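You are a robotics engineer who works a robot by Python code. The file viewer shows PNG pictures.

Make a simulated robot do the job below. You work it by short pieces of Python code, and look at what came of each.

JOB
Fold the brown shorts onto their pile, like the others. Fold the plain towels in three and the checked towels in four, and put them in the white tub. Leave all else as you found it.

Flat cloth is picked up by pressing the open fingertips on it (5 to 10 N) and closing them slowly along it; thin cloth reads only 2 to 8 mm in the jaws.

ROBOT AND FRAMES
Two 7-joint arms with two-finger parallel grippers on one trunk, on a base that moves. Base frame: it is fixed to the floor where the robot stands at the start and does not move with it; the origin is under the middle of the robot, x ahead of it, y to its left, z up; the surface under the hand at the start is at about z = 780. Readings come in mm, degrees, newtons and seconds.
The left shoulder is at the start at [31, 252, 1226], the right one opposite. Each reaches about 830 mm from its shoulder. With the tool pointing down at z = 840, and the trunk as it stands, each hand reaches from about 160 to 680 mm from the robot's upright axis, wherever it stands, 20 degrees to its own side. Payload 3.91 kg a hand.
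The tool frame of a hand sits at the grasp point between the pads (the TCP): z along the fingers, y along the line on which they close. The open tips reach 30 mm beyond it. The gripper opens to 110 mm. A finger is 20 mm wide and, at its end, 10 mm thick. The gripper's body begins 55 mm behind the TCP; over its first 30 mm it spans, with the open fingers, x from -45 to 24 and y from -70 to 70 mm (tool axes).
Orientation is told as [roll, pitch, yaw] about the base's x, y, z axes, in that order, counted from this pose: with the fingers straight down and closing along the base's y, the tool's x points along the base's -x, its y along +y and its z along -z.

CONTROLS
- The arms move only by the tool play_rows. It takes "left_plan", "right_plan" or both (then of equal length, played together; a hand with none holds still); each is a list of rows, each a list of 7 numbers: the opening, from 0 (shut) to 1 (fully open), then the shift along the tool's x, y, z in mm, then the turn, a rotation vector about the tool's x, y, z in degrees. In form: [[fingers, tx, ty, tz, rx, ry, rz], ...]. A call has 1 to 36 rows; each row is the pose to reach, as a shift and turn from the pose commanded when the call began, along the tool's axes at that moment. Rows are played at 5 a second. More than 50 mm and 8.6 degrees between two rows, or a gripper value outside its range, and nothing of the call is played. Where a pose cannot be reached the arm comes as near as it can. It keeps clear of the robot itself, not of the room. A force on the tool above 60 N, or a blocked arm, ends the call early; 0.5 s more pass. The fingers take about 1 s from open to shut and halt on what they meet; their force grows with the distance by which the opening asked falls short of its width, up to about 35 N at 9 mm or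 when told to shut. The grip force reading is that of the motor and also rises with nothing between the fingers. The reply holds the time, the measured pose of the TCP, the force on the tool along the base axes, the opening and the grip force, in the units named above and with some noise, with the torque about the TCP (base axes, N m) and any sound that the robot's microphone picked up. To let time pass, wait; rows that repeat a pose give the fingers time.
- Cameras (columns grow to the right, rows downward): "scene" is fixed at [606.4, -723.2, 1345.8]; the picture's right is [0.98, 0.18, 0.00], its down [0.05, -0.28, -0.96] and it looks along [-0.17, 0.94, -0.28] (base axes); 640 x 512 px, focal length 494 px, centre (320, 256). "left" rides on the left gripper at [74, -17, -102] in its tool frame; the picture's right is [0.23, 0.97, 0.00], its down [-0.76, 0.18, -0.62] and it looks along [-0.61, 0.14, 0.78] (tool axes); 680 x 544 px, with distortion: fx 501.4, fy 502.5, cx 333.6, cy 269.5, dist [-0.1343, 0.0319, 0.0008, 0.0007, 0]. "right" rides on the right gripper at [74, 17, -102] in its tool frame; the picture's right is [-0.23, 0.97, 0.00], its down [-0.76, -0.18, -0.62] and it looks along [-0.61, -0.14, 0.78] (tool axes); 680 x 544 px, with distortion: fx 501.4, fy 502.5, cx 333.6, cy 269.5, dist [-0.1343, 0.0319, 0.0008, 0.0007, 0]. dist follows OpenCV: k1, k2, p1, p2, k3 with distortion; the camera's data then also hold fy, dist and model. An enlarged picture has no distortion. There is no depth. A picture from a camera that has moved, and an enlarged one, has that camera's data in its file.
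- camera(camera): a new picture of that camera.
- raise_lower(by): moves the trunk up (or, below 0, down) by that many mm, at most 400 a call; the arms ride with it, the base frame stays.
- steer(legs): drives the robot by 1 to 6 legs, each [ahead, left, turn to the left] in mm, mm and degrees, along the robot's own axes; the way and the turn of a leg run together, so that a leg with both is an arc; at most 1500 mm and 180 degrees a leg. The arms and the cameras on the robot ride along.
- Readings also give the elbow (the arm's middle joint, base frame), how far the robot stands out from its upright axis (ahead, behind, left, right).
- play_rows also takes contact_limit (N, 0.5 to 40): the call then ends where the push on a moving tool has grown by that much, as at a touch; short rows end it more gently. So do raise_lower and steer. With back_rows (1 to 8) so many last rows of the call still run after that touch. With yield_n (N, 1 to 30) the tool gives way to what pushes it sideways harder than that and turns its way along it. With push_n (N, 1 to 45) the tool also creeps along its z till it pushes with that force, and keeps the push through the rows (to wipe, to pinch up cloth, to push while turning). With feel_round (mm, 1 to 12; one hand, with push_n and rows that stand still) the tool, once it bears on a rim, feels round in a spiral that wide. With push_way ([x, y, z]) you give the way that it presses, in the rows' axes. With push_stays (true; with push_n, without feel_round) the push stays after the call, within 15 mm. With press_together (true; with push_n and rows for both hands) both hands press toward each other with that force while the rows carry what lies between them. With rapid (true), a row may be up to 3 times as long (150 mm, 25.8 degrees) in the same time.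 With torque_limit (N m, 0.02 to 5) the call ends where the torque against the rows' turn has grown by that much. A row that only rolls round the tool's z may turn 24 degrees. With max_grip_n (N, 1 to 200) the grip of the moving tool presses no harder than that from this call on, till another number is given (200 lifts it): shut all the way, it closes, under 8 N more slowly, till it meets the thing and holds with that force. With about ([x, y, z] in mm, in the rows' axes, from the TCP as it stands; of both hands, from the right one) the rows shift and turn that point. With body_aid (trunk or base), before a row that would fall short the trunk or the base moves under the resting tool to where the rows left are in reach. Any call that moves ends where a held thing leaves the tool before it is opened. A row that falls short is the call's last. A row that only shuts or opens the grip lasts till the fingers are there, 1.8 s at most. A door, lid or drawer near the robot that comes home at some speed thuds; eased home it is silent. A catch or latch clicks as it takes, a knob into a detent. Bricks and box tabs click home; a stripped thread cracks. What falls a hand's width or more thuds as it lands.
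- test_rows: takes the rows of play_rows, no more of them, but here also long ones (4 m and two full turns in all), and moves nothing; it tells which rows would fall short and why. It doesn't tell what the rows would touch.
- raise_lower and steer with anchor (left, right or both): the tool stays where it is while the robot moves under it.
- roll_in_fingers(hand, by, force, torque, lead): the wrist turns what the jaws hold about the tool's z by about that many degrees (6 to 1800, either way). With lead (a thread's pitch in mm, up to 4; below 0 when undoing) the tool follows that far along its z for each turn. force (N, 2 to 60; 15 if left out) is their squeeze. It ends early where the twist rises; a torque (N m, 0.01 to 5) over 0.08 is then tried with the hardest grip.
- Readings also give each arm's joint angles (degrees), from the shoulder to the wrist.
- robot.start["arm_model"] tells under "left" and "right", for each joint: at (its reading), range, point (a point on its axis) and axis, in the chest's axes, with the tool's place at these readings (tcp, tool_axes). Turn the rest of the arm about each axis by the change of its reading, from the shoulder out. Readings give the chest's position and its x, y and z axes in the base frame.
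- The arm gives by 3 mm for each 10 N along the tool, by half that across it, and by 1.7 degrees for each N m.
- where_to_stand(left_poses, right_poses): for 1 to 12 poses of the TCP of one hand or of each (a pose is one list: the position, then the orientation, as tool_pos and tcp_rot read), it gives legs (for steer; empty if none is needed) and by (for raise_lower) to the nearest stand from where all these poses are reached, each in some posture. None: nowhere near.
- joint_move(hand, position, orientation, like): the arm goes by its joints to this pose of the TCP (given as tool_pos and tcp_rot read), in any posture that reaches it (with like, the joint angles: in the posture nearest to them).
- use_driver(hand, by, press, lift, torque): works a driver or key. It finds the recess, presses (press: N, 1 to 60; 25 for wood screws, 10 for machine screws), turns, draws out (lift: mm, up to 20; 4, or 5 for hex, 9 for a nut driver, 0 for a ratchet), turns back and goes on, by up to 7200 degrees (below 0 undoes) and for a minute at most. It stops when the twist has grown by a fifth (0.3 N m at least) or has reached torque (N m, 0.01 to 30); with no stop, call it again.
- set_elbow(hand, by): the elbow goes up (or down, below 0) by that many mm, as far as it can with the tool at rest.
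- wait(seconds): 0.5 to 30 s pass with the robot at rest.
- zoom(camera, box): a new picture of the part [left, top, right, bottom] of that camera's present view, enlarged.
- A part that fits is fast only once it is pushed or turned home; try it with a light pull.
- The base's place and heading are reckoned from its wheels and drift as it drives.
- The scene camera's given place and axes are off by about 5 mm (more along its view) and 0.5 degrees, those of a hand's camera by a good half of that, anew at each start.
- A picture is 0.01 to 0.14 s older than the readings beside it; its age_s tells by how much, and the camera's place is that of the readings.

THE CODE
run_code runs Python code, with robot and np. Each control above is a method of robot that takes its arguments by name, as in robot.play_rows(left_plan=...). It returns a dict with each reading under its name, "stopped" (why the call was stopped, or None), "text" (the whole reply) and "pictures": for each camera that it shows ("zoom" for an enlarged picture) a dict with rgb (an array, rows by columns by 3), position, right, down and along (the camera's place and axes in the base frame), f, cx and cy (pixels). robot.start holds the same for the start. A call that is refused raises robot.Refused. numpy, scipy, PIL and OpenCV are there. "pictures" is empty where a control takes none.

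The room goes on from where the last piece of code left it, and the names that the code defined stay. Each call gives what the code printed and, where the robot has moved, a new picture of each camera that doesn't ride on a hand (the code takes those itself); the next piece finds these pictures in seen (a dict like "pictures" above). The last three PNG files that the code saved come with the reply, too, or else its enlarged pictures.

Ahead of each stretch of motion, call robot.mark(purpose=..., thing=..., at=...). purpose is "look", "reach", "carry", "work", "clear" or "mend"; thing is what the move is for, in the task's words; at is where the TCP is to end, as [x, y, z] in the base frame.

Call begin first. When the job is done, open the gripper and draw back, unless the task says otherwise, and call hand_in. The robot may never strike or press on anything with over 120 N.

Request:
begin()

```text
The code runs in /workdir/runs/start0.
clock: 0.0
left_tool_pos: [528.0, 285.8, 1429.6]
left_tcp_rot: [0.1, -0.4, 0.2]
left_force: [0.0, 0.0, 0.0]
left_ft_torque: [0.0, 0.0, 0.0]
left_width: 110.2
left_grasp_force: 0.0
left_joint angles: [155.1, -5.7, 142.7, 29.9, -150.1, -114.8, -13.5]
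left_elbow: [264.1, 237.0, 1465.0]
right_tool_pos: [290.4, -71.6, 1359.1]
right_tcp_rot: [0.2, -0.3, 0.3]
right_force: [0.0, 0.0, 0.0]
right_ft_torque: [0.0, 0.0, 0.0]
right_width: 110.2
right_grasp_force: 0.1
right_joint angles: [136.2, 20.5, -64.6, 101.7, -50.7, 114.8, -83.4]
right_elbow: [300.0, -343.0, 1402.1]
trunk travel left (down, up): [-480.0, 35.0]
robot x, y, heading: [-1.2, 1.7, -0.3]
stands out: [570.0, 280.0, 350.0, 410.0]
chest position: [11.6, 0.0, 1231.3]
chest axes: [[0.9646, 0.0, -0.2636], [0.0, 1.0, 0.0], [0.2636, 0.0, 0.9646]]
at 0 s; pictures: scene
```

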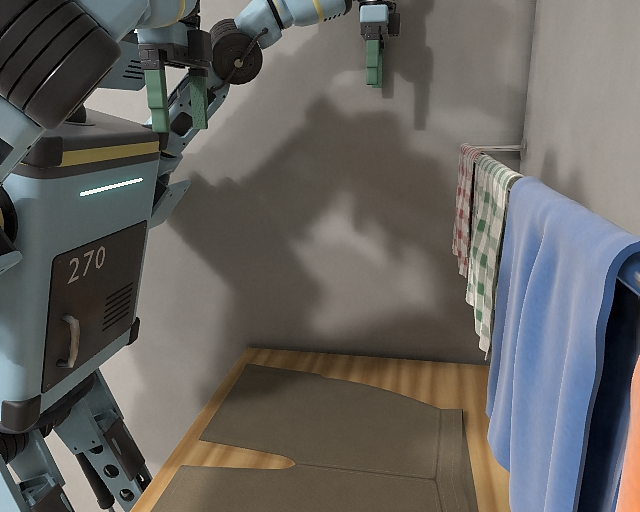

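```python
from PIL import Image
import pprint
print({k:v for k,v in robot.start.items() if k not in('pictures','text','arm_model')})
pprint.pprint(robot.start['arm_model'])
for c in ['left','right']:
    r=robot.camera(camera=c)
    p=r['pictures'][c]
    print({k:v for k,v in p.items() if k!='rgb'})
    Image.fromarray(p['rgb']).save(f'{c}.png')
```

```text
{'stopped': None, 'clock': 0.0, 'left_tool_pos': [528.0, 285.8, 1429.6], 'left_tcp_rot': [0.1, -0.4, 0.2], 'left_force': [0.0, 0.0, 0.0], 'left_ft_torque': [0.0, 0.0, 0.0], 'left_width': 110.2, 'left_grasp_force': 0.0, 'left_joint angles': [155.1, -5.7, 142.7, 29.9, -150.1, -114.8, -13.5], 'left_elbow': [264.1, 237.0, 1465.0], 'right_tool_pos': [290.4, -71.6, 1359.1], 'right_tcp_rot': [0.2, -0.3, 0.3], 'right_force': [0.0, 0.0, 0.0], 'right_ft_torque': [0.0, 0.0, 0.0], 'right_width': 110.2, 'right_grasp_force': 0.1, 'right_joint angles': [136.2, 20.5, -64.6, 101.7, -50.7, 114.8, -83.4], 'right_elbow': [300.0, -343.0, 1402.1], 'trunk travel left (down, up)': [-480.0, 35.0], 'robot x, y, heading': [-1.2, 1.7, -0.3], 'stands out': [570.0, 280.0, 350.0, 410.0], 'chest position': [11.6, 0.0, 1231.3], 'chest axes': [[0.9646, 0.0, -0.2636], [0.0, 1.0, 0.0], [0.2636, 0.0, 0.9646]]}
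{'left': {'at': [155.1, -5.73, 142.71, 29.87, -150.08, -114.8, -13.47],
          'axis': [[0.0, -1.0, 0.0],
                   [-0.907, 0.0, 0.4211],
                   [-0.4189, 0.0999, -0.9025],
                   [-0.5161, 0.7916, 0.3272],
                   [-0.7354, -0.2136, -0.6431],
                   [0.2283, -0.9716, 0.0618],
                   [-0.2707, -0.0024, 0.9627]],
          'point': [[20.0, 182.0, 0.0],
                    [20.0, 252.0, 0.0],
                    [61.8, 242.0, 90.1],
                    [181.8, 236.8, 291.9],
                    [241.0, 240.7, 375.9],
                    [394.6, 285.3, 510.3],
                    [409.5, 285.4, 457.3]],
          'range': [[-66.0, 170.0],
                    [-23.0, 147.0],
                    [-147.0, 147.0],
                    [2.0, 144.0],
                    [-164.0, 164.0],
                    [-115.0, 115.0],
                    [-172.0, 172.0]],
          'slides': [False, False, False, False, False, False, False],
          'tcp': [446.0, 285.8, 327.4],
          'tool_axes': [[-0.9627, -0.0037, -0.2707],
                        [-0.0042, 1.0, 0.0013],
                        [0.2707, 0.0024, -0.9627]]},
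 'right': {'at': [136.22, 20.54, -64.64, 101.66, -50.66, 114.85, -83.4],
           'axis': [[0.0, -1.0, 0.0],
                    [0.722, 0.0, -0.6919],
                    [0.6479, -0.3509, 0.6761],
                    [-0.7564, -0.401, 0.5167],
                    [-0.2189, 0.8997, 0.3777],
                    [-0.9562, -0.1207, -0.2666],
                    [0.2683, 0.0027, -0.9633]],
           'point': [[20.0, -182.0, 0.0],
                     [20.0, -252.0, 0.0],
                     [84.7, -287.0, 67.5],
                     [232.9, -343.4, 240.8],
                     [229.9, -260.1, 300.9],
                     [184.2, -72.2, 379.9],
                     [198.9, -72.0, 326.9]],
           'range': [[-66.0, 170.0],
                     [-23.0, 147.0],
                     [-147.0, 147.0],
                     [2.0, 144.0],
                     [-164.0, 164.0],
                     [-115.0, 115.0],
                     [-172.0, 172.0]],
           'slides': [False, False, False, False, False, False, False],
           'tcp': [235.1, -71.7, 196.8],
           'tool_axes': [[-0.9633, -0.0059, -0.2683],
                         [-0.0064, 1.0, 0.001],
                         [0.2683, 0.0027, -0.9633]]}}
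{'position': array([ 454.1,  268.2, 1532. ]), 'right': array([-2.303e-01,  9.731e-01,  2.000e-04]), 'down': array([0.7559, 0.1788, 0.6298]), 'along': array([ 0.6128,  0.1452, -0.7767]), 'f': 501.4, 'cx': 333.6, 'cy': 269.5, 'fy': 502.5, 'dist': array([-0.1343,  0.0319,  0.0008,  0.0007,  0.    ]), 'model': 'radial', 'age_s': 0.115}
{'position': array([ 217.1,  -54.8, 1461.4]), 'right': array([0.2221, 0.9751, 0.0038]), 'down': array([ 0.759 , -0.1753,  0.6271]), 'along': array([ 0.6121, -0.1363, -0.7789]), 'f': 501.4, 'cx': 333.6, 'cy': 269.5, 'fy': 502.5, 'dist': array([-0.1343,  0.0319,  0.0008,  0.0007,  0.    ]), 'model': 'radial', 'age_s': 0.128}
at 0 s; pictures: left.png, right.png
```

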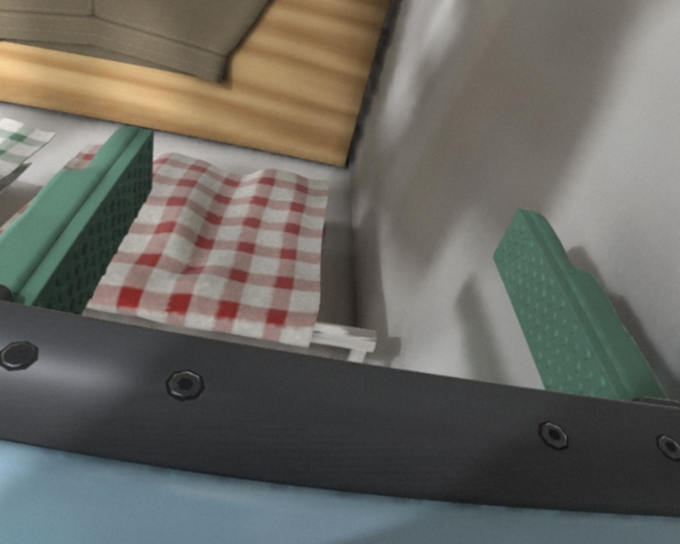

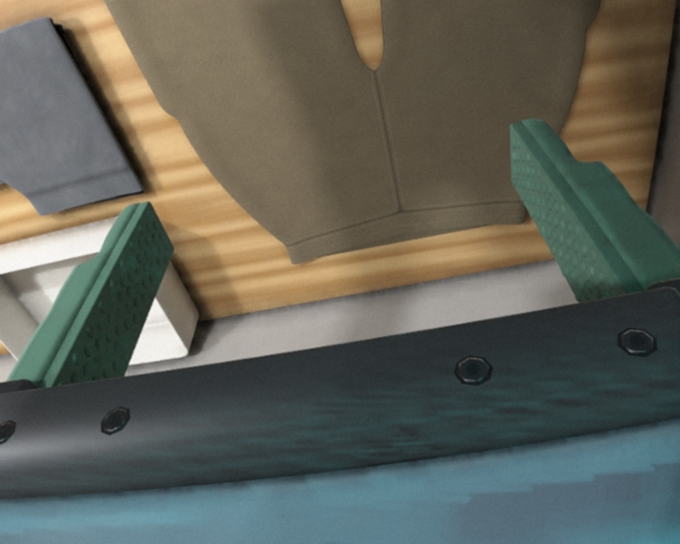

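```python
import cv2, numpy as np
from scipy.spatial.transform import Rotation as Rot
np.set_printoptions(precision=1,suppress=True,linewidth=160)
def camK(p):
    K=np.array([[p['f'],0,p['cx']],[0,p.get('fy',p['f']),p['cy']],[0,0,1.]])
    d=np.array(p.get('dist',np.zeros(5)),float) if p.get('dist') is not None else np.zeros(5)
    R=np.array([p['right'],p['down'],p['along']],float)
    return K,d,R,np.array(p['position'],float)
def ray(p,u,v):
    K,d,R,c=camK(p)
    n=cv2.undistortPointsIter(np.array([[[u,v]]],float),K,d,None,None,(3,50,1e-9))[0,0]
    w=R.T@np.array([n[0],n[1],1.]); return c,w/np.linalg.norm(w)
def hit(p,u,v,z=780,ax=2):
    c,w=ray(p,u,v); return c+w*(z-c[ax])/w[ax]
def proj(p,P):
    K,d,R,c=camK(p)
    P=np.asarray(P,float); sh=P.shape[:-1]
    Q=(P.reshape(-1,3)-c)@R.T
    z=Q[:,2]; x=Q[:,0]/z; y=Q[:,1]/z
    r2=x*x+y*y
    k=1+d[0]*r2+d[1]*r2*r2
    xd=x*k+2*d[2]*x*y+d[3]*(r2+2*x*x); yd=y*k+d[2]*(r2+2*y*y)+2*d[3]*x*y
    uv=np.stack([K[0,0]*xd+K[0,2],K[1,1]*yd+K[1,2]],1)
    uv[(z<=1)|(r2>2.0)]=-1e4
    return uv.reshape(sh+(2,))
def tri(*obs):
    A=np.zeros((3,3));b=np.zeros(3);rs=[]
    for p,u,v in obs:
        c,w=ray(p,u,v);M=np.eye(3)-np.outer(w,w);A+=M;b+=M@c;rs.append((M,c))
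    X=np.linalg.solve(A,b)
    return X,[round(float(np.linalg.norm(M@(X-c))),1) for M,c in rs]
def top(p,z=780,xr=(100,900),yr=(-900,600),s=0.8,grid=100,name=None):
    # x up, y left
    H=int((xr[1]-xr[0])*s);W=int((yr[1]-yr[0])*s)
    X=xr[1]-np.arange(H)/s;Y=yr[1]-np.arange(W)/s
    P=np.stack([np.repeat(X[:,None],W,1),np.repeat(Y[None],H,0),np.full((H,W),z)],-1)
    uv=proj(p,P).astype(np.float32)
    im=cv2.remap(np.ascontiguousarray(p['rgb']),uv[...,0],uv[...,1],cv2.INTER_CUBIC)
    if grid:
        ov=im.copy()
        for x in range(int(np.ceil(xr[0]/grid))*grid,int(xr[1])+1,grid):
            r=int(round((xr[1]-x)*s));cv2.line(ov,(0,r),(W,r),(0,255,255),1)
        for y in range(int(np.ceil(yr[0]/grid))*grid,int(yr[1])+1,grid):
            c=int(round((yr[1]-y)*s));cv2.line(ov,(c,0),(c,H),(0,255,255),1)
        im=cv2.addWeighted(im,0.72,ov,0.28,0)
        for x in range(int(np.ceil(xr[0]/grid))*grid,int(xr[1])+1,grid):
            r=int(round((xr[1]-x)*s));cv2.putText(im,str(x),(2,r-2),0,0.4,(255,255,0),1)
        for y in range(int(np.ceil(yr[0]/grid))*grid,int(yr[1])+1,grid):
            c=int(round((yr[1]-y)*s));cv2.putText(im,str(y),(c+2,12),0,0.4,(255,255,0),1)
    if name: Image.fromarray(im).save(name)
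    return im
def cam(c,save=None):
    p=robot.camera(camera=c)['pictures'][c]
    if save: Image.fromarray(p['rgb']).save(save)
    return p
def zoom(c,box,save=None):
    p=robot.zoom(camera=c,box=box)['pictures']['zoom']
    if save: Image.fromarray(p['rgb']).save(save)
    return p
L0=cam('left');R0=cam('right');S0=cam('scene')
top(R0,name='tr.png');top(S0,name='ts.png');top(L0,name='tl.png')
print({k:v for k,v in S0.items() if k!='rgb'})
```

```text
{'position': array([ 606.4, -723.2, 1345.8]), 'right': array([1. , 0.2, 0. ]), 'down': array([ 0.1, -0.3, -1. ]), 'along': array([-0.2,  0.9, -0.3]), 'f': 493.9, 'cx': 320.0, 'cy': 256.0, 'age_s': 0.103}
at 0 s; pictures: tr.png, ts.png, tl.png
```

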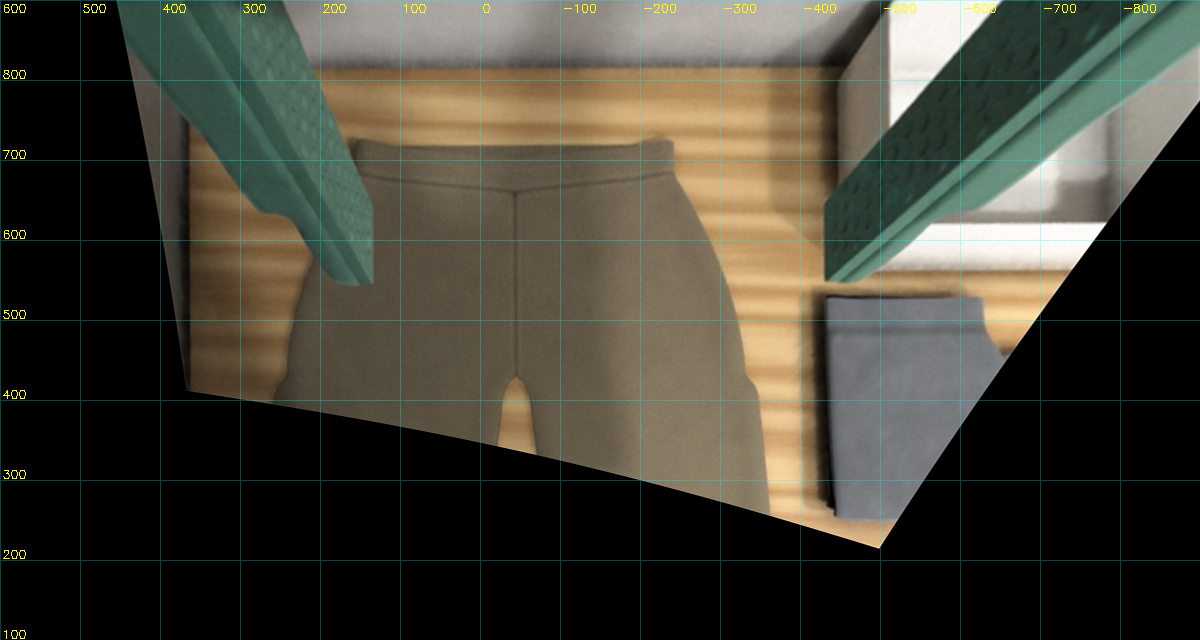

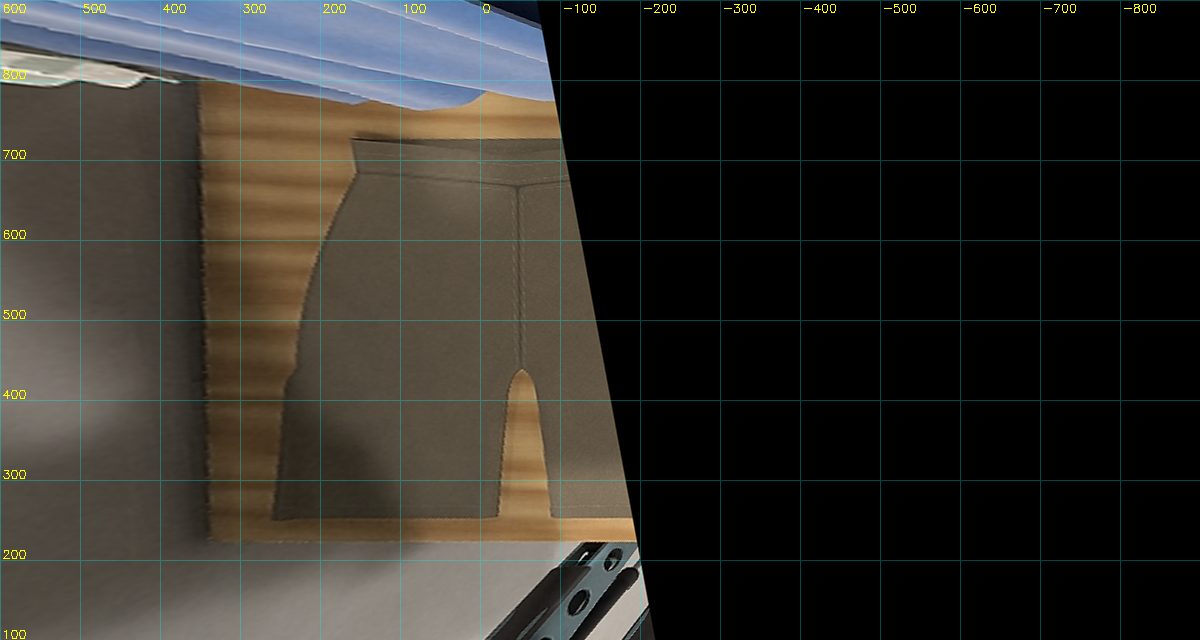

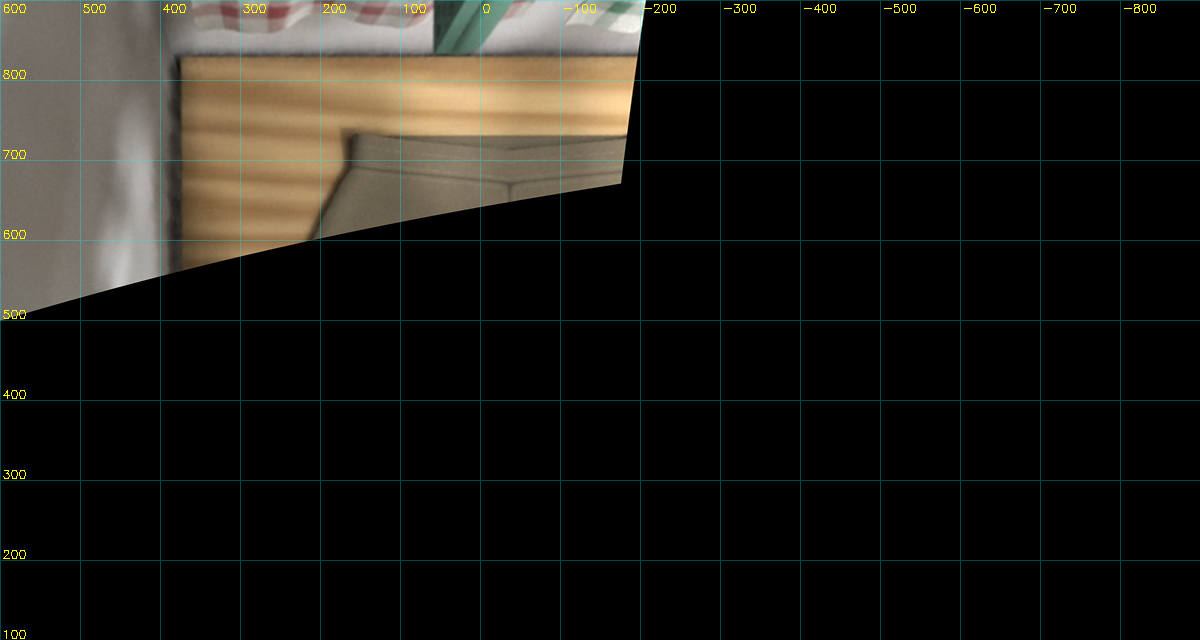

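```python
a=zoom('scene',[420,110,640,400],'z1.png')
b=zoom('scene',[440,200,640,512],'z2.png')
c=zoom('right',[0,0,260,400],'z3.png')
print(a['rgb'].shape,b['rgb'].shape,c['rgb'].shape)
```

```text
(512, 640, 3) (512, 640, 3) (545, 680, 3)
at 0 s; pictures: z1.png, z2.png, z3.png
```

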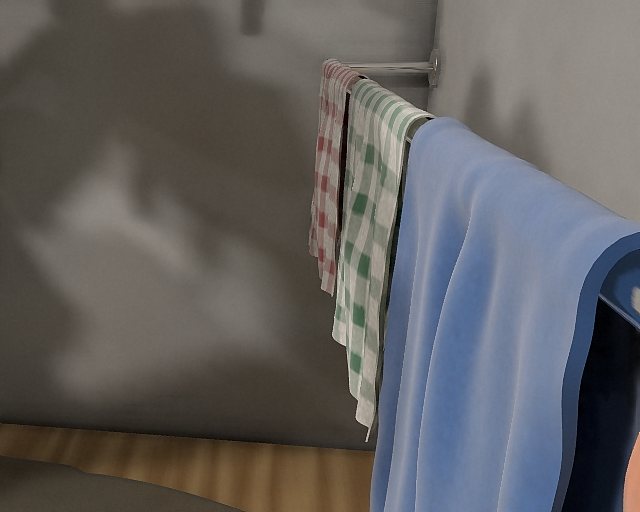

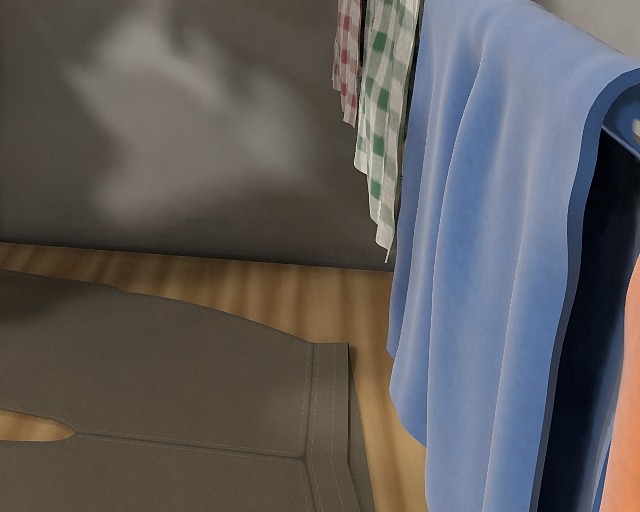

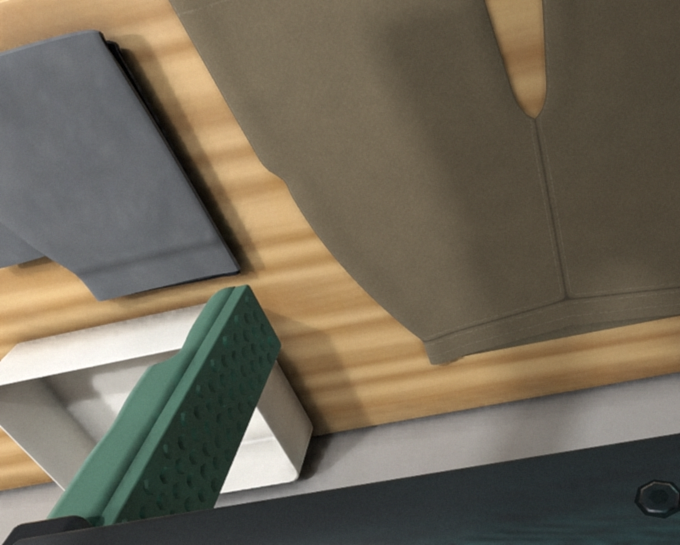

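```python
zl=zoom('left',[60,100,440,400],'z1.png')
zs=zoom('scene',[440,125,560,221],'z2.png')
zs2=zoom('scene',[420,190,560,380],'z3.png')
```

```text
at 0 s; pictures: z1.png, z2.png, z3.png
```

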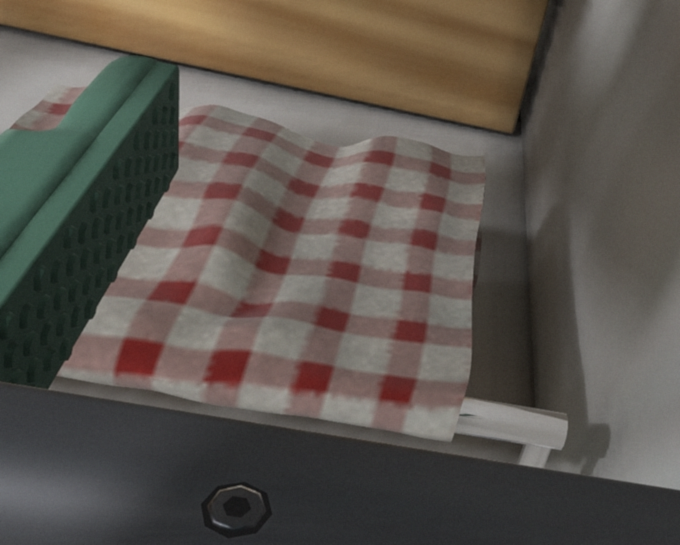

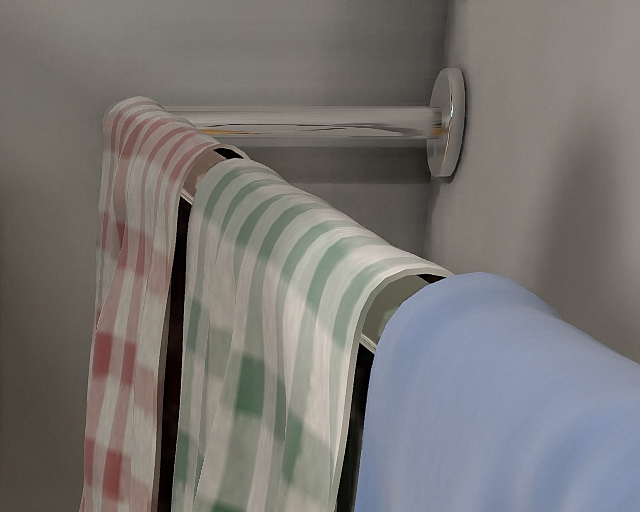

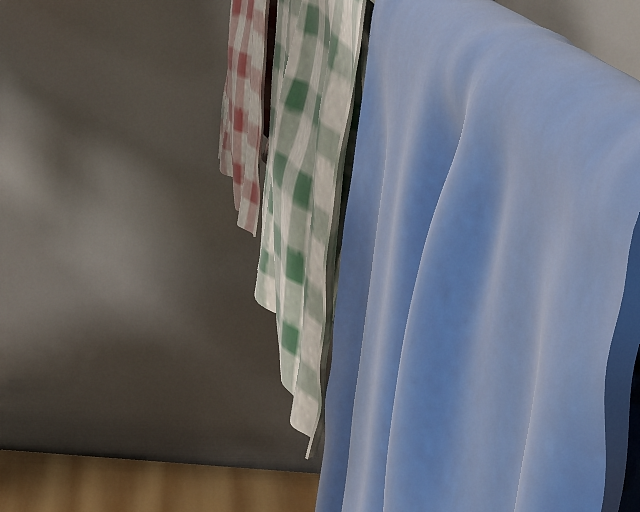

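```python
# red towel, left edge on top of the rail
print('red top-left',tri((zl,455,430),(zs,135,98)))
print('red bottom-left',tri((zl,485,157),(zs2,220,172)))
print('rail end',tri((zl,565,428),(zs,140,122)))
for y in (340,360,380): print('plate',hit(zs,447,122,y,1))
for x in (730,750,770,790):
    print(x,'red right top',hit(zs,222,145,x,0),'green left top',hit(zs,235,160,x,0),'green right top',hit(zs,415,270,x,0),'blue left top',hit(zs,470,273,x,0), 'blue right top',hit(S0,640,238,x,0))
    print('    red bot',hit(zs2,254,236,x-12,0),'green bot',hit(zs2,307,459,x-12,0),hit(zs2,257,302,x-12,0),'blue bot',hit(S0,487,415,x-12,0))
```

```text
red top-left (array([ 709.9,  312.7, 1284.9]), [4.7, 4.7])
red bottom-left (array([ 706. ,  322.6, 1053.8]), [6.1, 6.1])
rail end (array([ 715.8,  362.4, 1270.9]), [2.3, 2.3])
plate [ 822.7  340.  1272.4]
plate [ 826.8  360.  1271. ]
plate [ 830.9  380.  1269.6]
730 red right top [ 730.   241.  1270.5] green left top [ 730.   205.2 1268.4] green right top [ 730.  -100.2 1270.4] blue left top [ 730.  -153.8 1276.6] blue right top [ 730.  -435.7 1278.8]
    red bot [ 718.   214.6 1034.9] green bot [ 718.   -84.2 1016.4] [ 718.   165.5 1003.6] blue bot [ 718.  -138.   966.2]
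750 red right top [ 750.   397.  1258.3] green left top [ 750.   355.4 1255.9] green right top [ 750.     0.6 1258.2] blue left top [ 750.   -61.7 1265.3] blue right top [ 750.  -389.1 1268. ]
    red bot [738.  382.7 979.2] green bot [738.   30.3 957.4] [738.  324.7 942.3] blue bot [738.  -33.1 898.2]
770 red right top [ 770.   553.  1246.1] green left top [ 770.   505.7 1243.4] green right top [ 770.   101.4 1246. ] blue left top [ 770.    30.5 1254.1] blue right top [ 770.  -342.6 1257.1]
    red bot [758.  550.8 923.5] green bot [758.  144.9 898.3] [758.  484.  880.9] blue bot [758.   71.7 830.2]
790 red right top [ 790.   709.  1233.9] green left top [ 790.   655.9 1230.9] green right top [ 790.   202.3 1233.8] blue left top [ 790.   122.6 1242.9] blue right top [ 790.  -296.1 1246.3]
    red bot [778.  718.8 867.7] green bot [778.  259.4 839.3] [778.  643.2 819.6] blue bot [778.  176.6 762.1]
at 0 s; pictures: none, as the robot has not moved
```

```python
import time
for uv in [(150,480),(100,372),(140,320),(190,182),(160,130)]:
    print(uv,[hit(S0,*uv,y,1) for y in (-120,0,120)])
D0=np.diag([-1.,1,-1])
def RM(rpy): return Rot.from_euler('xyz',rpy,degrees=True).as_matrix()@D0
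def RPY(R): return Rot.from_matrix(R@D0).as_euler('xyz',degrees=True)
AM=robot.start['arm_model']
def fk(h,q):
    m=AM[h];R=np.eye(3);t=np.zeros(3);pts=[];axs=[]
    for i in range(7):
        a=np.array(m['axis'][i],float);a/=np.linalg.norm(a);p=np.array(m['point'][i],float)
        pts.append(R@p+t);axs.append(R@a)
        Ri=Rot.from_rotvec(a*np.radians(q[i]-m['at'][i])).as_matrix()
        t=t+R@(p-Ri@p);R=R@Ri
    return R@np.array(m['tcp'])+t, R@np.array(m['tool_axes']).T, np.array(pts), np.array(axs)
for h in('left','right'):
    p,R,pts,axs=fk(h,np.zeros(7));print(h,p);print(R);print(pts);print(axs)
print(robot.start['text'])
```

```text
(150, 480) [array([ 214.2, -120. ,  769.7]), array([136.1,   0. , 655.1]), array([ 58.1, 120. , 540.5])]
(100, 372) [array([ 151.1, -120. ,  959.5]), array([ 60.6,   0. , 882.7]), array([-30. , 120. , 805.8])]
(140, 320) [array([ 228.4, -120. , 1052.3]), array([153.2,   0. , 994. ]), array([ 78. , 120. , 935.6])]
(190, 182) [array([ 322.1, -120. , 1255.1]), array([ 265.6,    0. , 1237.1]), array([ 209. ,  120. , 1219.1])]
(160, 130) [array([ 286.4, -120. , 1320.6]), array([ 222.7,    0. , 1315.6]), array([ 159.1,  120. , 1310.6])]
left [  20.2  252.  -830. ]
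[[-1.  0.  0.]
 [ 0.  1.  0.]
 [-0.  0. -1.]]
[[  20.   182.     0. ]
 [  20.   252.     0. ]
 [  20.   252.   -99.8]
 [  50.   252.  -332.7]
 [  20.1  252.  -431.1]
 [  20.2  251.9 -640. ]
 [  20.2  251.9 -695.1]]
[[ 0. -1.  0.]
 [ 1.  0. -0.]
 [-0.  0.  1.]
 [-0. -1.  0.]
 [-0.  0.  1.]
 [-0. -1. -0.]
 [-0. -0.  1.]]
right [  19.8 -252.  -830. ]
[[-1. -0. -0.]
 [-0.  1.  0.]
 [ 0.  0. -1.]]
[[  20.  -182.     0. ]
 [  20.  -252.     0. ]
 [  20.  -252.   -99.8]
 [  50.  -252.  -332.8]
 [  20.  -252.  -431.1]
 [  19.9 -251.9 -640. ]
 [  19.9 -252.  -695. ]]
[[ 0. -1.  0.]
 [-1.  0.  0.]
 [ 0. -0. -1.]
 [ 0. -1.  0.]
 [ 0. -0. -1.]
 [ 0. -1. -0.]
 [-0.  0. -1.]]
clock: 0.0
left_tool_pos: [528.0, 285.8, 1429.6]
left_tcp_rot: [0.1, -0.4, 0.2]
left_force: [0.0, 0.0, 0.0]
left_ft_torque: [0.0, 0.0, 0.0]
left_width: 110.2
left_grasp_force: 0.0
left_joint angles: [155.1, -5.7, 142.7, 29.9, -150.1, -114.8, -13.5]
left_elbow: [264.1, 237.0, 1465.0]
right_tool_pos: [290.4, -71.6, 1359.1]
right_tcp_rot: [0.2, -0.3, 0.3]
right_force: [0.0, 0.0, 0.0]
right_ft_torque: [0.0, 0.0, 0.0]
right_width: 110.2
right_grasp_force: 0.1
right_joint angles: [136.2, 20.5, -64.6, 101.7, -50.7, 114.8, -83.4]
right_elbow: [300.0, -343.0, 1402.1]
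trunk travel left (down, up): [-480.0, 35.0]
robot x, y, heading: [-1.2, 1.7, -0.3]
stands out: [570.0, 280.0, 350.0, 410.0]
chest position: [11.6, 0.0, 1231.3]
chest axes: [[0.9646, 0.0, -0.2636], [0.0, 1.0, 0.0], [0.2636, 0.0, 0.9646]]
at 0 s; pictures: none, as the robot has not moved
```

```python
from scipy.interpolate import PchipInterpolator, CubicSpline
from scipy.spatial.transform import Slerp, RotationSpline
HS=('left','right')
ST=dict(robot.start)
CMD={h:[np.array(ST[h+'_tool_pos'],float),RM(ST[h+'_tcp_rot']),1.0] for h in HS}
def upd(r):
    global ST
    for k,v in r.items():
        if k not in('pictures',): ST[k]=v
def sync(hs=HS):
    for h in hs:
        CMD[h][0]=np.array(ST[h+'_tool_pos'],float);CMD[h][1]=RM(ST[h+'_tcp_rot'])
def show(r=None,full=False):
    if r is not None: print('stopped:',r.get('stopped'))
    for h in HS:
        print(h[0].upper(),ST[h+'_tool_pos'],ST[h+'_tcp_rot'],'F',ST[h+'_force'],'w',ST[h+'_width'],'g',ST[h+'_grasp_force'],'q',np.round(ST[h+'_joint angles']).astype(int).tolist(),'el',np.round(ST[h+'_elbow']).astype(int).tolist())
    print('t',ST['clock'],'base',ST['robot x, y, heading'],'chest',ST['chest position'],'pitch',round(float(np.degrees(np.arcsin(-ST['chest axes'][0][2]))),1),'out',ST['stands out'],'trunk',ST['trunk travel left (down, up)'])
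def torows(h,poses):
    p0,R0_,_=CMD[h]
    return [[float(np.clip(g,0,1))]+(R0_.T@(np.asarray(p)-p0)).tolist()+Rot.from_matrix(R0_.T@R).as_rotvec(degrees=True).tolist() for p,R,g in poses]
def W(p=None,o=None,g=None):
    return (None if p is None else np.array(p,float), None if o is None else (RM(o) if np.ndim(o)==1 else np.array(o)), g)
def path(ways,v=40.,w=7.,ease=True,start=None,nmin=2):
    """ways: {hand:[W,...]} same count; smooth rows through the waypoints"""
    full={}
    for h,wl in ways.items():
        cur=list(start[h]) if start else list(CMD[h]);L=[tuple(cur)]
        for wp in wl:
            cur=[wp[i] if wp[i] is not None else cur[i] for i in range(3)];L.append(tuple(cur))
        full[h]=L
    n=len(next(iter(full.values())))
    dur=[max(max(np.linalg.norm(L[i+1][0]-L[i][0])/v,Rot.from_matrix(L[i][1].T@L[i+1][1]).magnitude()*57.3/w,abs(L[i+1][2]-L[i][2])*4,0.3) for L in full.values()) for i in range(n-1)]
    T=np.r_[0,np.cumsum(dur)]
    fs={}
    for h,L in full.items():
        P=PchipInterpolator(T,np.array([l[0] for l in L]));G=PchipInterpolator(T,np.array([l[2] for l in L]))
        Q=Rot.from_matrix(np.array([l[1] for l in L])).as_quat()
        for i in range(1,n):
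            if Q[i]@Q[i-1]<0:Q[i]*=-1
        fs[h]=(P,PchipInterpolator(T,Q),G)
    N=max(nmin,int(np.ceil(T[-1]))+(2 if ease and T[-1]>3 else 0))
    while True:
        if ease and N>=4:
            sp=np.ones(N);sp[0]=sp[-1]=0.4
            if N>=7: sp[1]=sp[-2]=0.8
        else: sp=np.ones(N)
        ts=np.cumsum(sp)/sp.sum()*T[-1]
        out={h:[(f[0](t),Rot.from_quat(f[1](t)).as_matrix(),float(f[2](t))) for t in ts] for h,f in fs.items()}
        ok=True
        for h,o in out.items():
            pr=full[h][0]
            for x in o:
                if np.linalg.norm(x[0]-pr[0])>min(49,v*1.25) or Rot.from_matrix(pr[1].T@x[1]).magnitude()*57.3>8.4: ok=False
                pr=x
        if ok: return out
        N+=1
def test(pl):
    n=len(next(iter(pl.values())))
    idx=list(range(n)) if n<=36 else np.unique(np.round(np.linspace(0,n-1,36)).astype(int)).tolist()
    r=robot.test_rows(**{h+'_plan':torows(h,[o[i] for i in idx]) for h,o in pl.items()})
    print('TEST',n,'rows:',r['text'][:1200]);return r
def play(pl,quiet=False,**kw):
    n=len(next(iter(pl.values())));r=None
    k=int(np.ceil(n/36));cuts=np.round(np.linspace(0,n,k+1)).astype(int)
    for a,b in zip(cuts[:-1],cuts[1:]):
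        r=robot.play_rows(**{h+'_plan':torows(h,o[a:b]) for h,o in pl.items()},**kw);upd(r)
        for h,o in pl.items():
            CMD[h]=[np.array(o[b-1][0],float),o[b-1][1],o[b-1][2]]
            e=np.linalg.norm(CMD[h][0]-ST[h+'_tool_pos']);ea=Rot.from_matrix(CMD[h][1].T@RM(ST[h+'_tcp_rot'])).magnitude()*57.3
            if r.get('stopped') or e>4 or ea>2.5 or 'push_n' in kw:
                if not r.get('stopped') and 'push_n' not in kw: print('!! off',h,round(e,1),round(ea,1))
                sync([h])
        if r.get('stopped'): break
    if not quiet: show(r)
    return r
def steer(legs,**kw):
    r=robot.steer(legs=legs,**kw);upd(r);sync();show(r);return r
def trunk(by,**kw):
    r=robot.raise_lower(by=by,**kw);upd(r);sync();show(r);return r
def mark(purpose,thing,at): robot.mark(purpose=purpose,thing=thing,at=[round(float(a),1) for a in at])
def campose(h,p,R):
    s=1 if h=='right' else -1
    q=dict(R0);q['position']=p+R@np.array([74,17*s,-102.]);q['right']=R@np.array([-0.23*s,0.97,0]);q['down']=R@np.array([-0.76,-0.18*s,-0.62]);q['along']=R@np.array([-0.61,-0.14*s,0.78]);return q
pl=path({'right':[W([300,-330,1290],[0,-3,-55])]})
r=test(pl)
q=campose('right',*pl['right'][-1][:2])
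print([hit(q,u,v).round() for u,v in[(0,0),(680,0),(0,380),(680,290),(340,0),(340,340)]])
```

```text
TEST 10 rows: every row is in reach
[array([ -41., -504.,  780.]), array([ 702., -210.,  780.]), array([  -75., -1307.,   780.]), array([1084., -574.,  780.]), array([ 334., -374.,  780.]), array([ 555., -912.,  780.])]
at 0 s; pictures: scene
```

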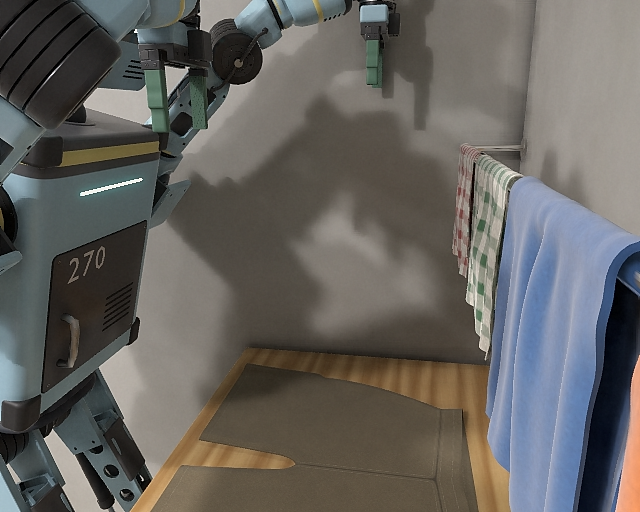

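```python
mark('look','pile of shorts and white tub',[300,-330,1290])
play(pl)
R1=cam('right','r.png');top(R1,z=780,xr=(0,900),yr=(-1300,-100),s=0.9,name='tr.png')
```

```text
stopped: None
L [528.1, 285.9, 1429.6] [0.1, -0.4, 0.2] F [0.4, -0.3, -0.3] w 110.2 g 0.0 q [155, -6, 143, 30, -150, -115, -14] el [264, 237, 1465]
R [299.8, -330.3, 1290.0] [0.2, -2.9, -55.0] F [0.1, 0.1, -0.2] w 110.2 g 0.1 q [152, 68, -93, 120, -55, 115, -66] el [138, -548, 1338]
t 2.6 base [-1.2, 1.7, -0.3] chest [11.7, 0.1, 1231.3] pitch 15.3 out [570.0, 280.0, 350.0, 610.0] trunk [-480.0, 35.0]
at 3 s; pictures: scene, r.png, tr.png
```

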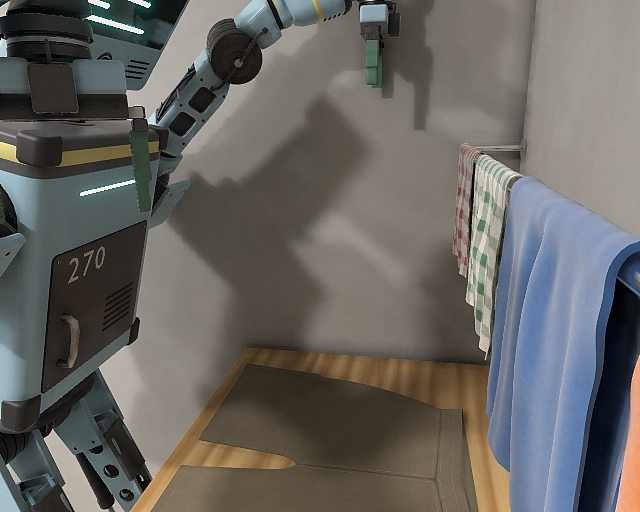

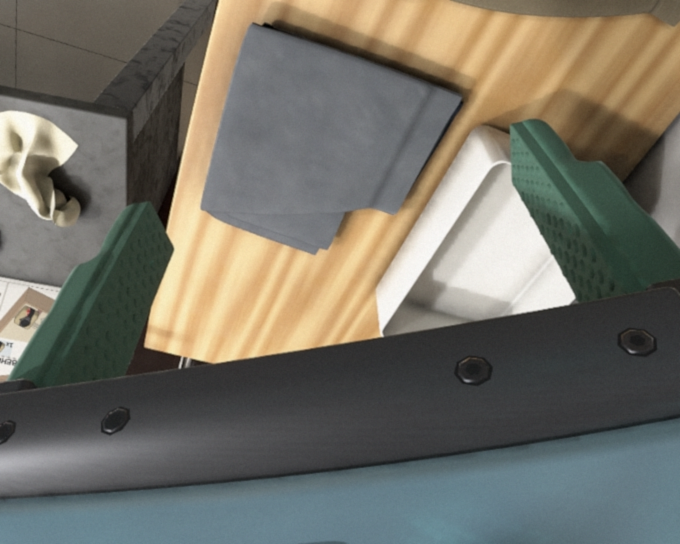

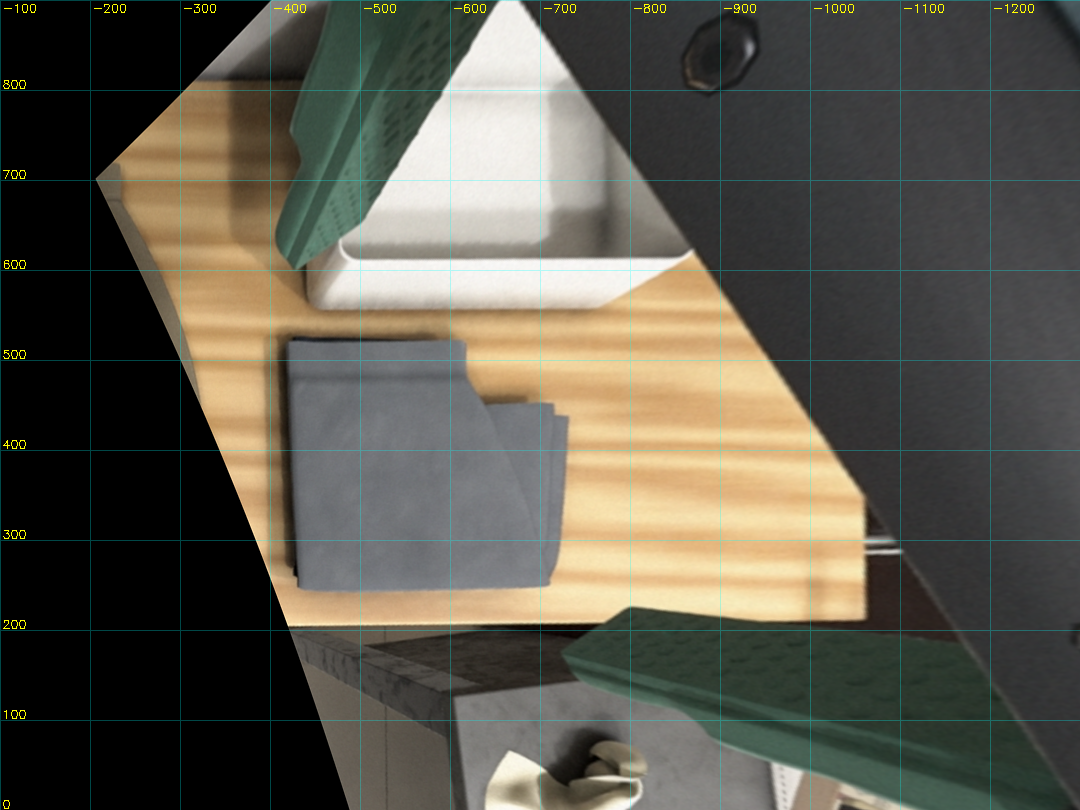

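```python
Zp=zoom('right',[180,10,490,260],'z1.png')
Zt=zoom('right',[0,0,260,380],'z2.png')
Zb=zoom('right',[350,90,640,350],'z3.png')
```

```text
at 3 s; pictures: z1.png, z2.png, z3.png
```

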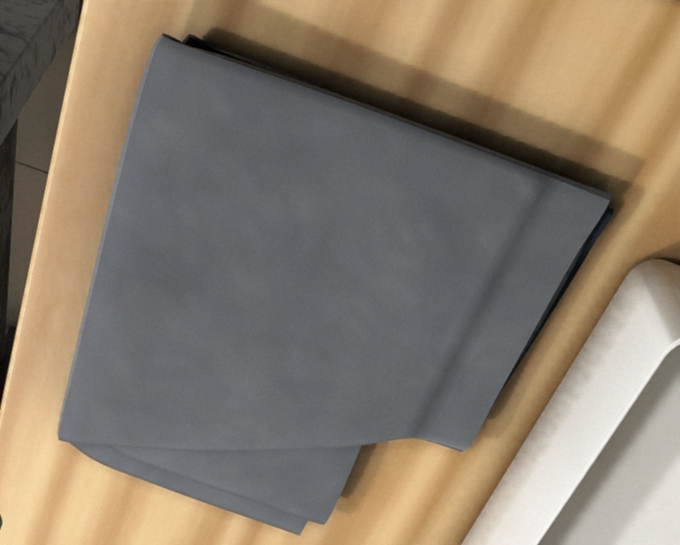

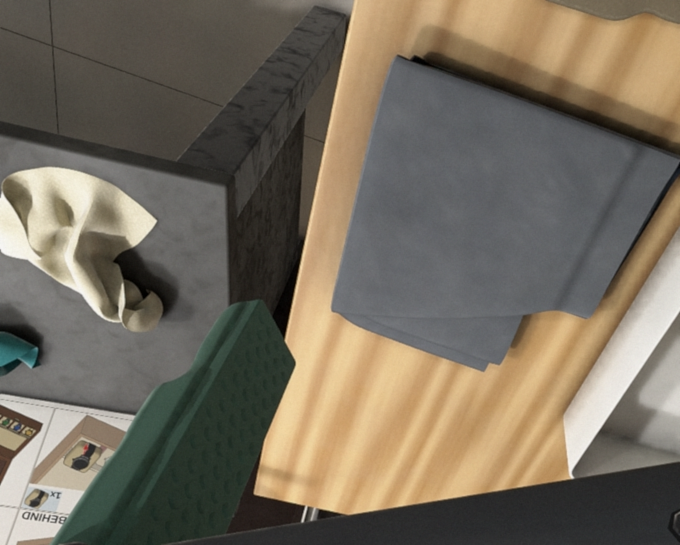

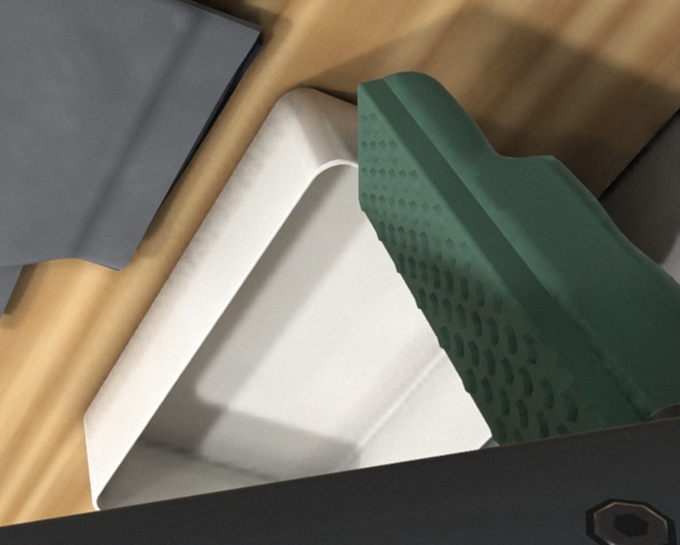

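```python
Z0=c if isinstance(c,dict) else None
print(type(c))
print('pile far-left',tri((Z0,240,272),(Zp,611,197)))
print('pile near-left',tri((Z0,98,31),(Zp,163,35)))
print('pile waist right',tri((Z0,99,300),(Zp,465,451)))
print('tub bottom near right',tri((Z0,17,343),(Zb,85,415)))
print('waist corner brown',tri((Z0,433,363),(R1,676,24)))
print('side foot',hit(Zt,316,6,0),hit(Zt,347,16,0))
for z in (700,750,780,820,860,900): print(z,'side corner',hit(Zt,230,182,z),hit(Zt,0,127,z),'tub rim',hit(Zb,97,510,z+80),hit(Zb,335,160,z+80),hit(Z0,0,385,z+80),hit(Z0,298,480,z+80))
print('tub base',hit(Zb,85,415),hit(Zb,295,88),hit(Z0,313,432))
top(R0,z=880,xr=(450,950),yr=(-900,-300),s=1.2,grid=50,name='t1.png');top(R1,z=880,xr=(450,950),yr=(-900,-300),s=1.2,grid=50,name='t2.png');
```

```text
<class 'dict'>
pile far-left (array([ 505.7, -406.1,  826.6]), [3.4, 3.4])
pile near-left (array([ 251.3, -416.8,  827.9]), [0.8, 0.8])
pile waist right (array([ 507.9, -592.8,  819.5]), [1.9, 1.9])
tub bottom near right (array([ 535.9, -718.5,  832.4]), [1.1, 1.1])
waist corner brown (array([ 701. , -230.3,  806.7]), [1.5, 1.5])
side foot [  59.4 -629.5    0. ] [ 116.2 -624.6    0. ]
700 side corner [ 111.5 -642.9  700. ] [-112.2 -668.   700. ] tub rim [ 621.9 -868.5  780. ] [ 618.4 -479.6  780. ] [ 622.7 -847.4  780. ] [ 906.3 -516.9  780. ]
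750 side corner [ 123.  -614.8  750. ] [ -84.4 -638.1  750. ] tub rim [ 593.  -818.2  830. ] [ 589.7 -461.2  830. ] [ 592.9 -789.2  830. ] [ 855.7 -483.   830. ]
780 side corner [ 129.9 -597.9  780. ] [ -67.8 -620.1  780. ] tub rim [ 575.7 -788.   860. ] [ 572.6 -450.2  860. ] [ 575.1 -754.4  860. ] [ 825.3 -462.6  860. ]
820 side corner [ 139.  -575.4  820. ] [ -45.6 -596.2  820. ] tub rim [ 552.5 -747.7  900. ] [ 549.7 -435.5  900. ] [ 551.2 -707.8  900. ] [ 784.9 -435.5  900. ]
860 side corner [ 148.2 -553.   860. ] [ -23.5 -572.2  860. ] tub rim [ 529.4 -707.5  940. ] [ 526.8 -420.8  940. ] [ 527.4 -661.3  940. ] [ 744.4 -408.4  940. ]
900 side corner [ 157.4 -530.5  900. ] [  -1.3 -548.3  900. ] tub rim [ 506.3 -667.2  980. ] [ 503.9 -406.   980. ] [ 503.6 -614.8  980. ] [ 704.  -381.2  980. ]
tub base [ 559.8 -761.9  780. ] [ 563.2 -444.7  780. ] [ 809.9 -451.   780. ]
at 3 s; pictures: t1.png, t2.png
```

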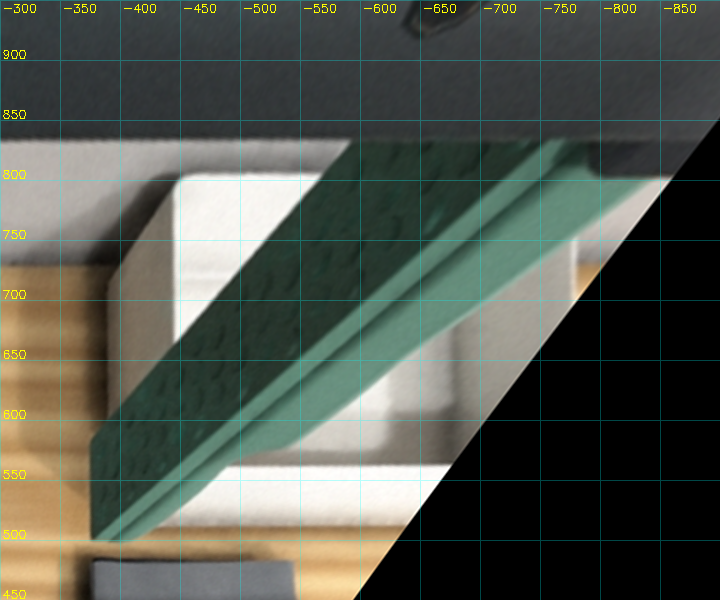

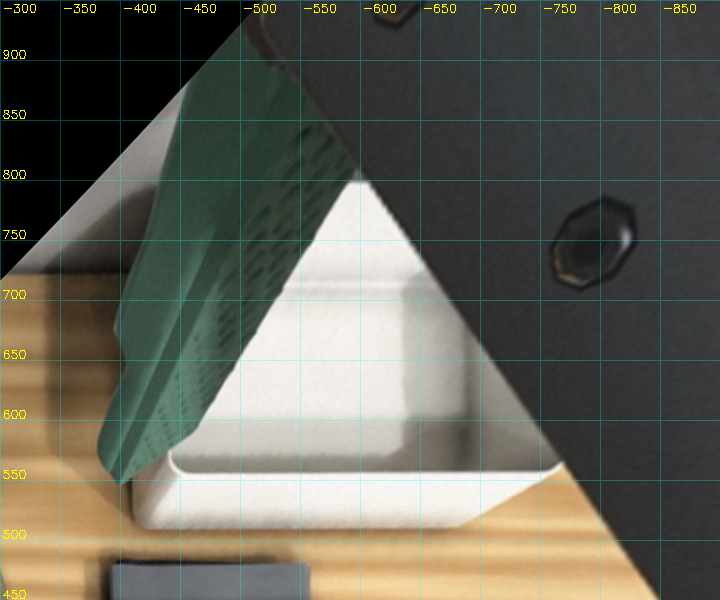

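```python
def gam(im,g=0.55): return (255*(im/255.)**g).astype(np.uint8)
za=zoom('right',[235,10,350,100]);zb=zoom('right',[370,60,485,152]);zc=zoom('right',[190,170,350,270])
Image.fromarray(np.hstack([gam(za['rgb']),gam(zb['rgb'])])).save('z1.png')
Image.fromarray(gam(zc['rgb'],0.8)).save('z2.png')
Image.fromarray(gam(cv2.resize(Z0['rgb'][10:310,0:280],None,fx=3,fy=3,interpolation=cv2.INTER_CUBIC))).save('z3.png')
```

```text
at 3 s; pictures: z1.png, z2.png, z3.png
```

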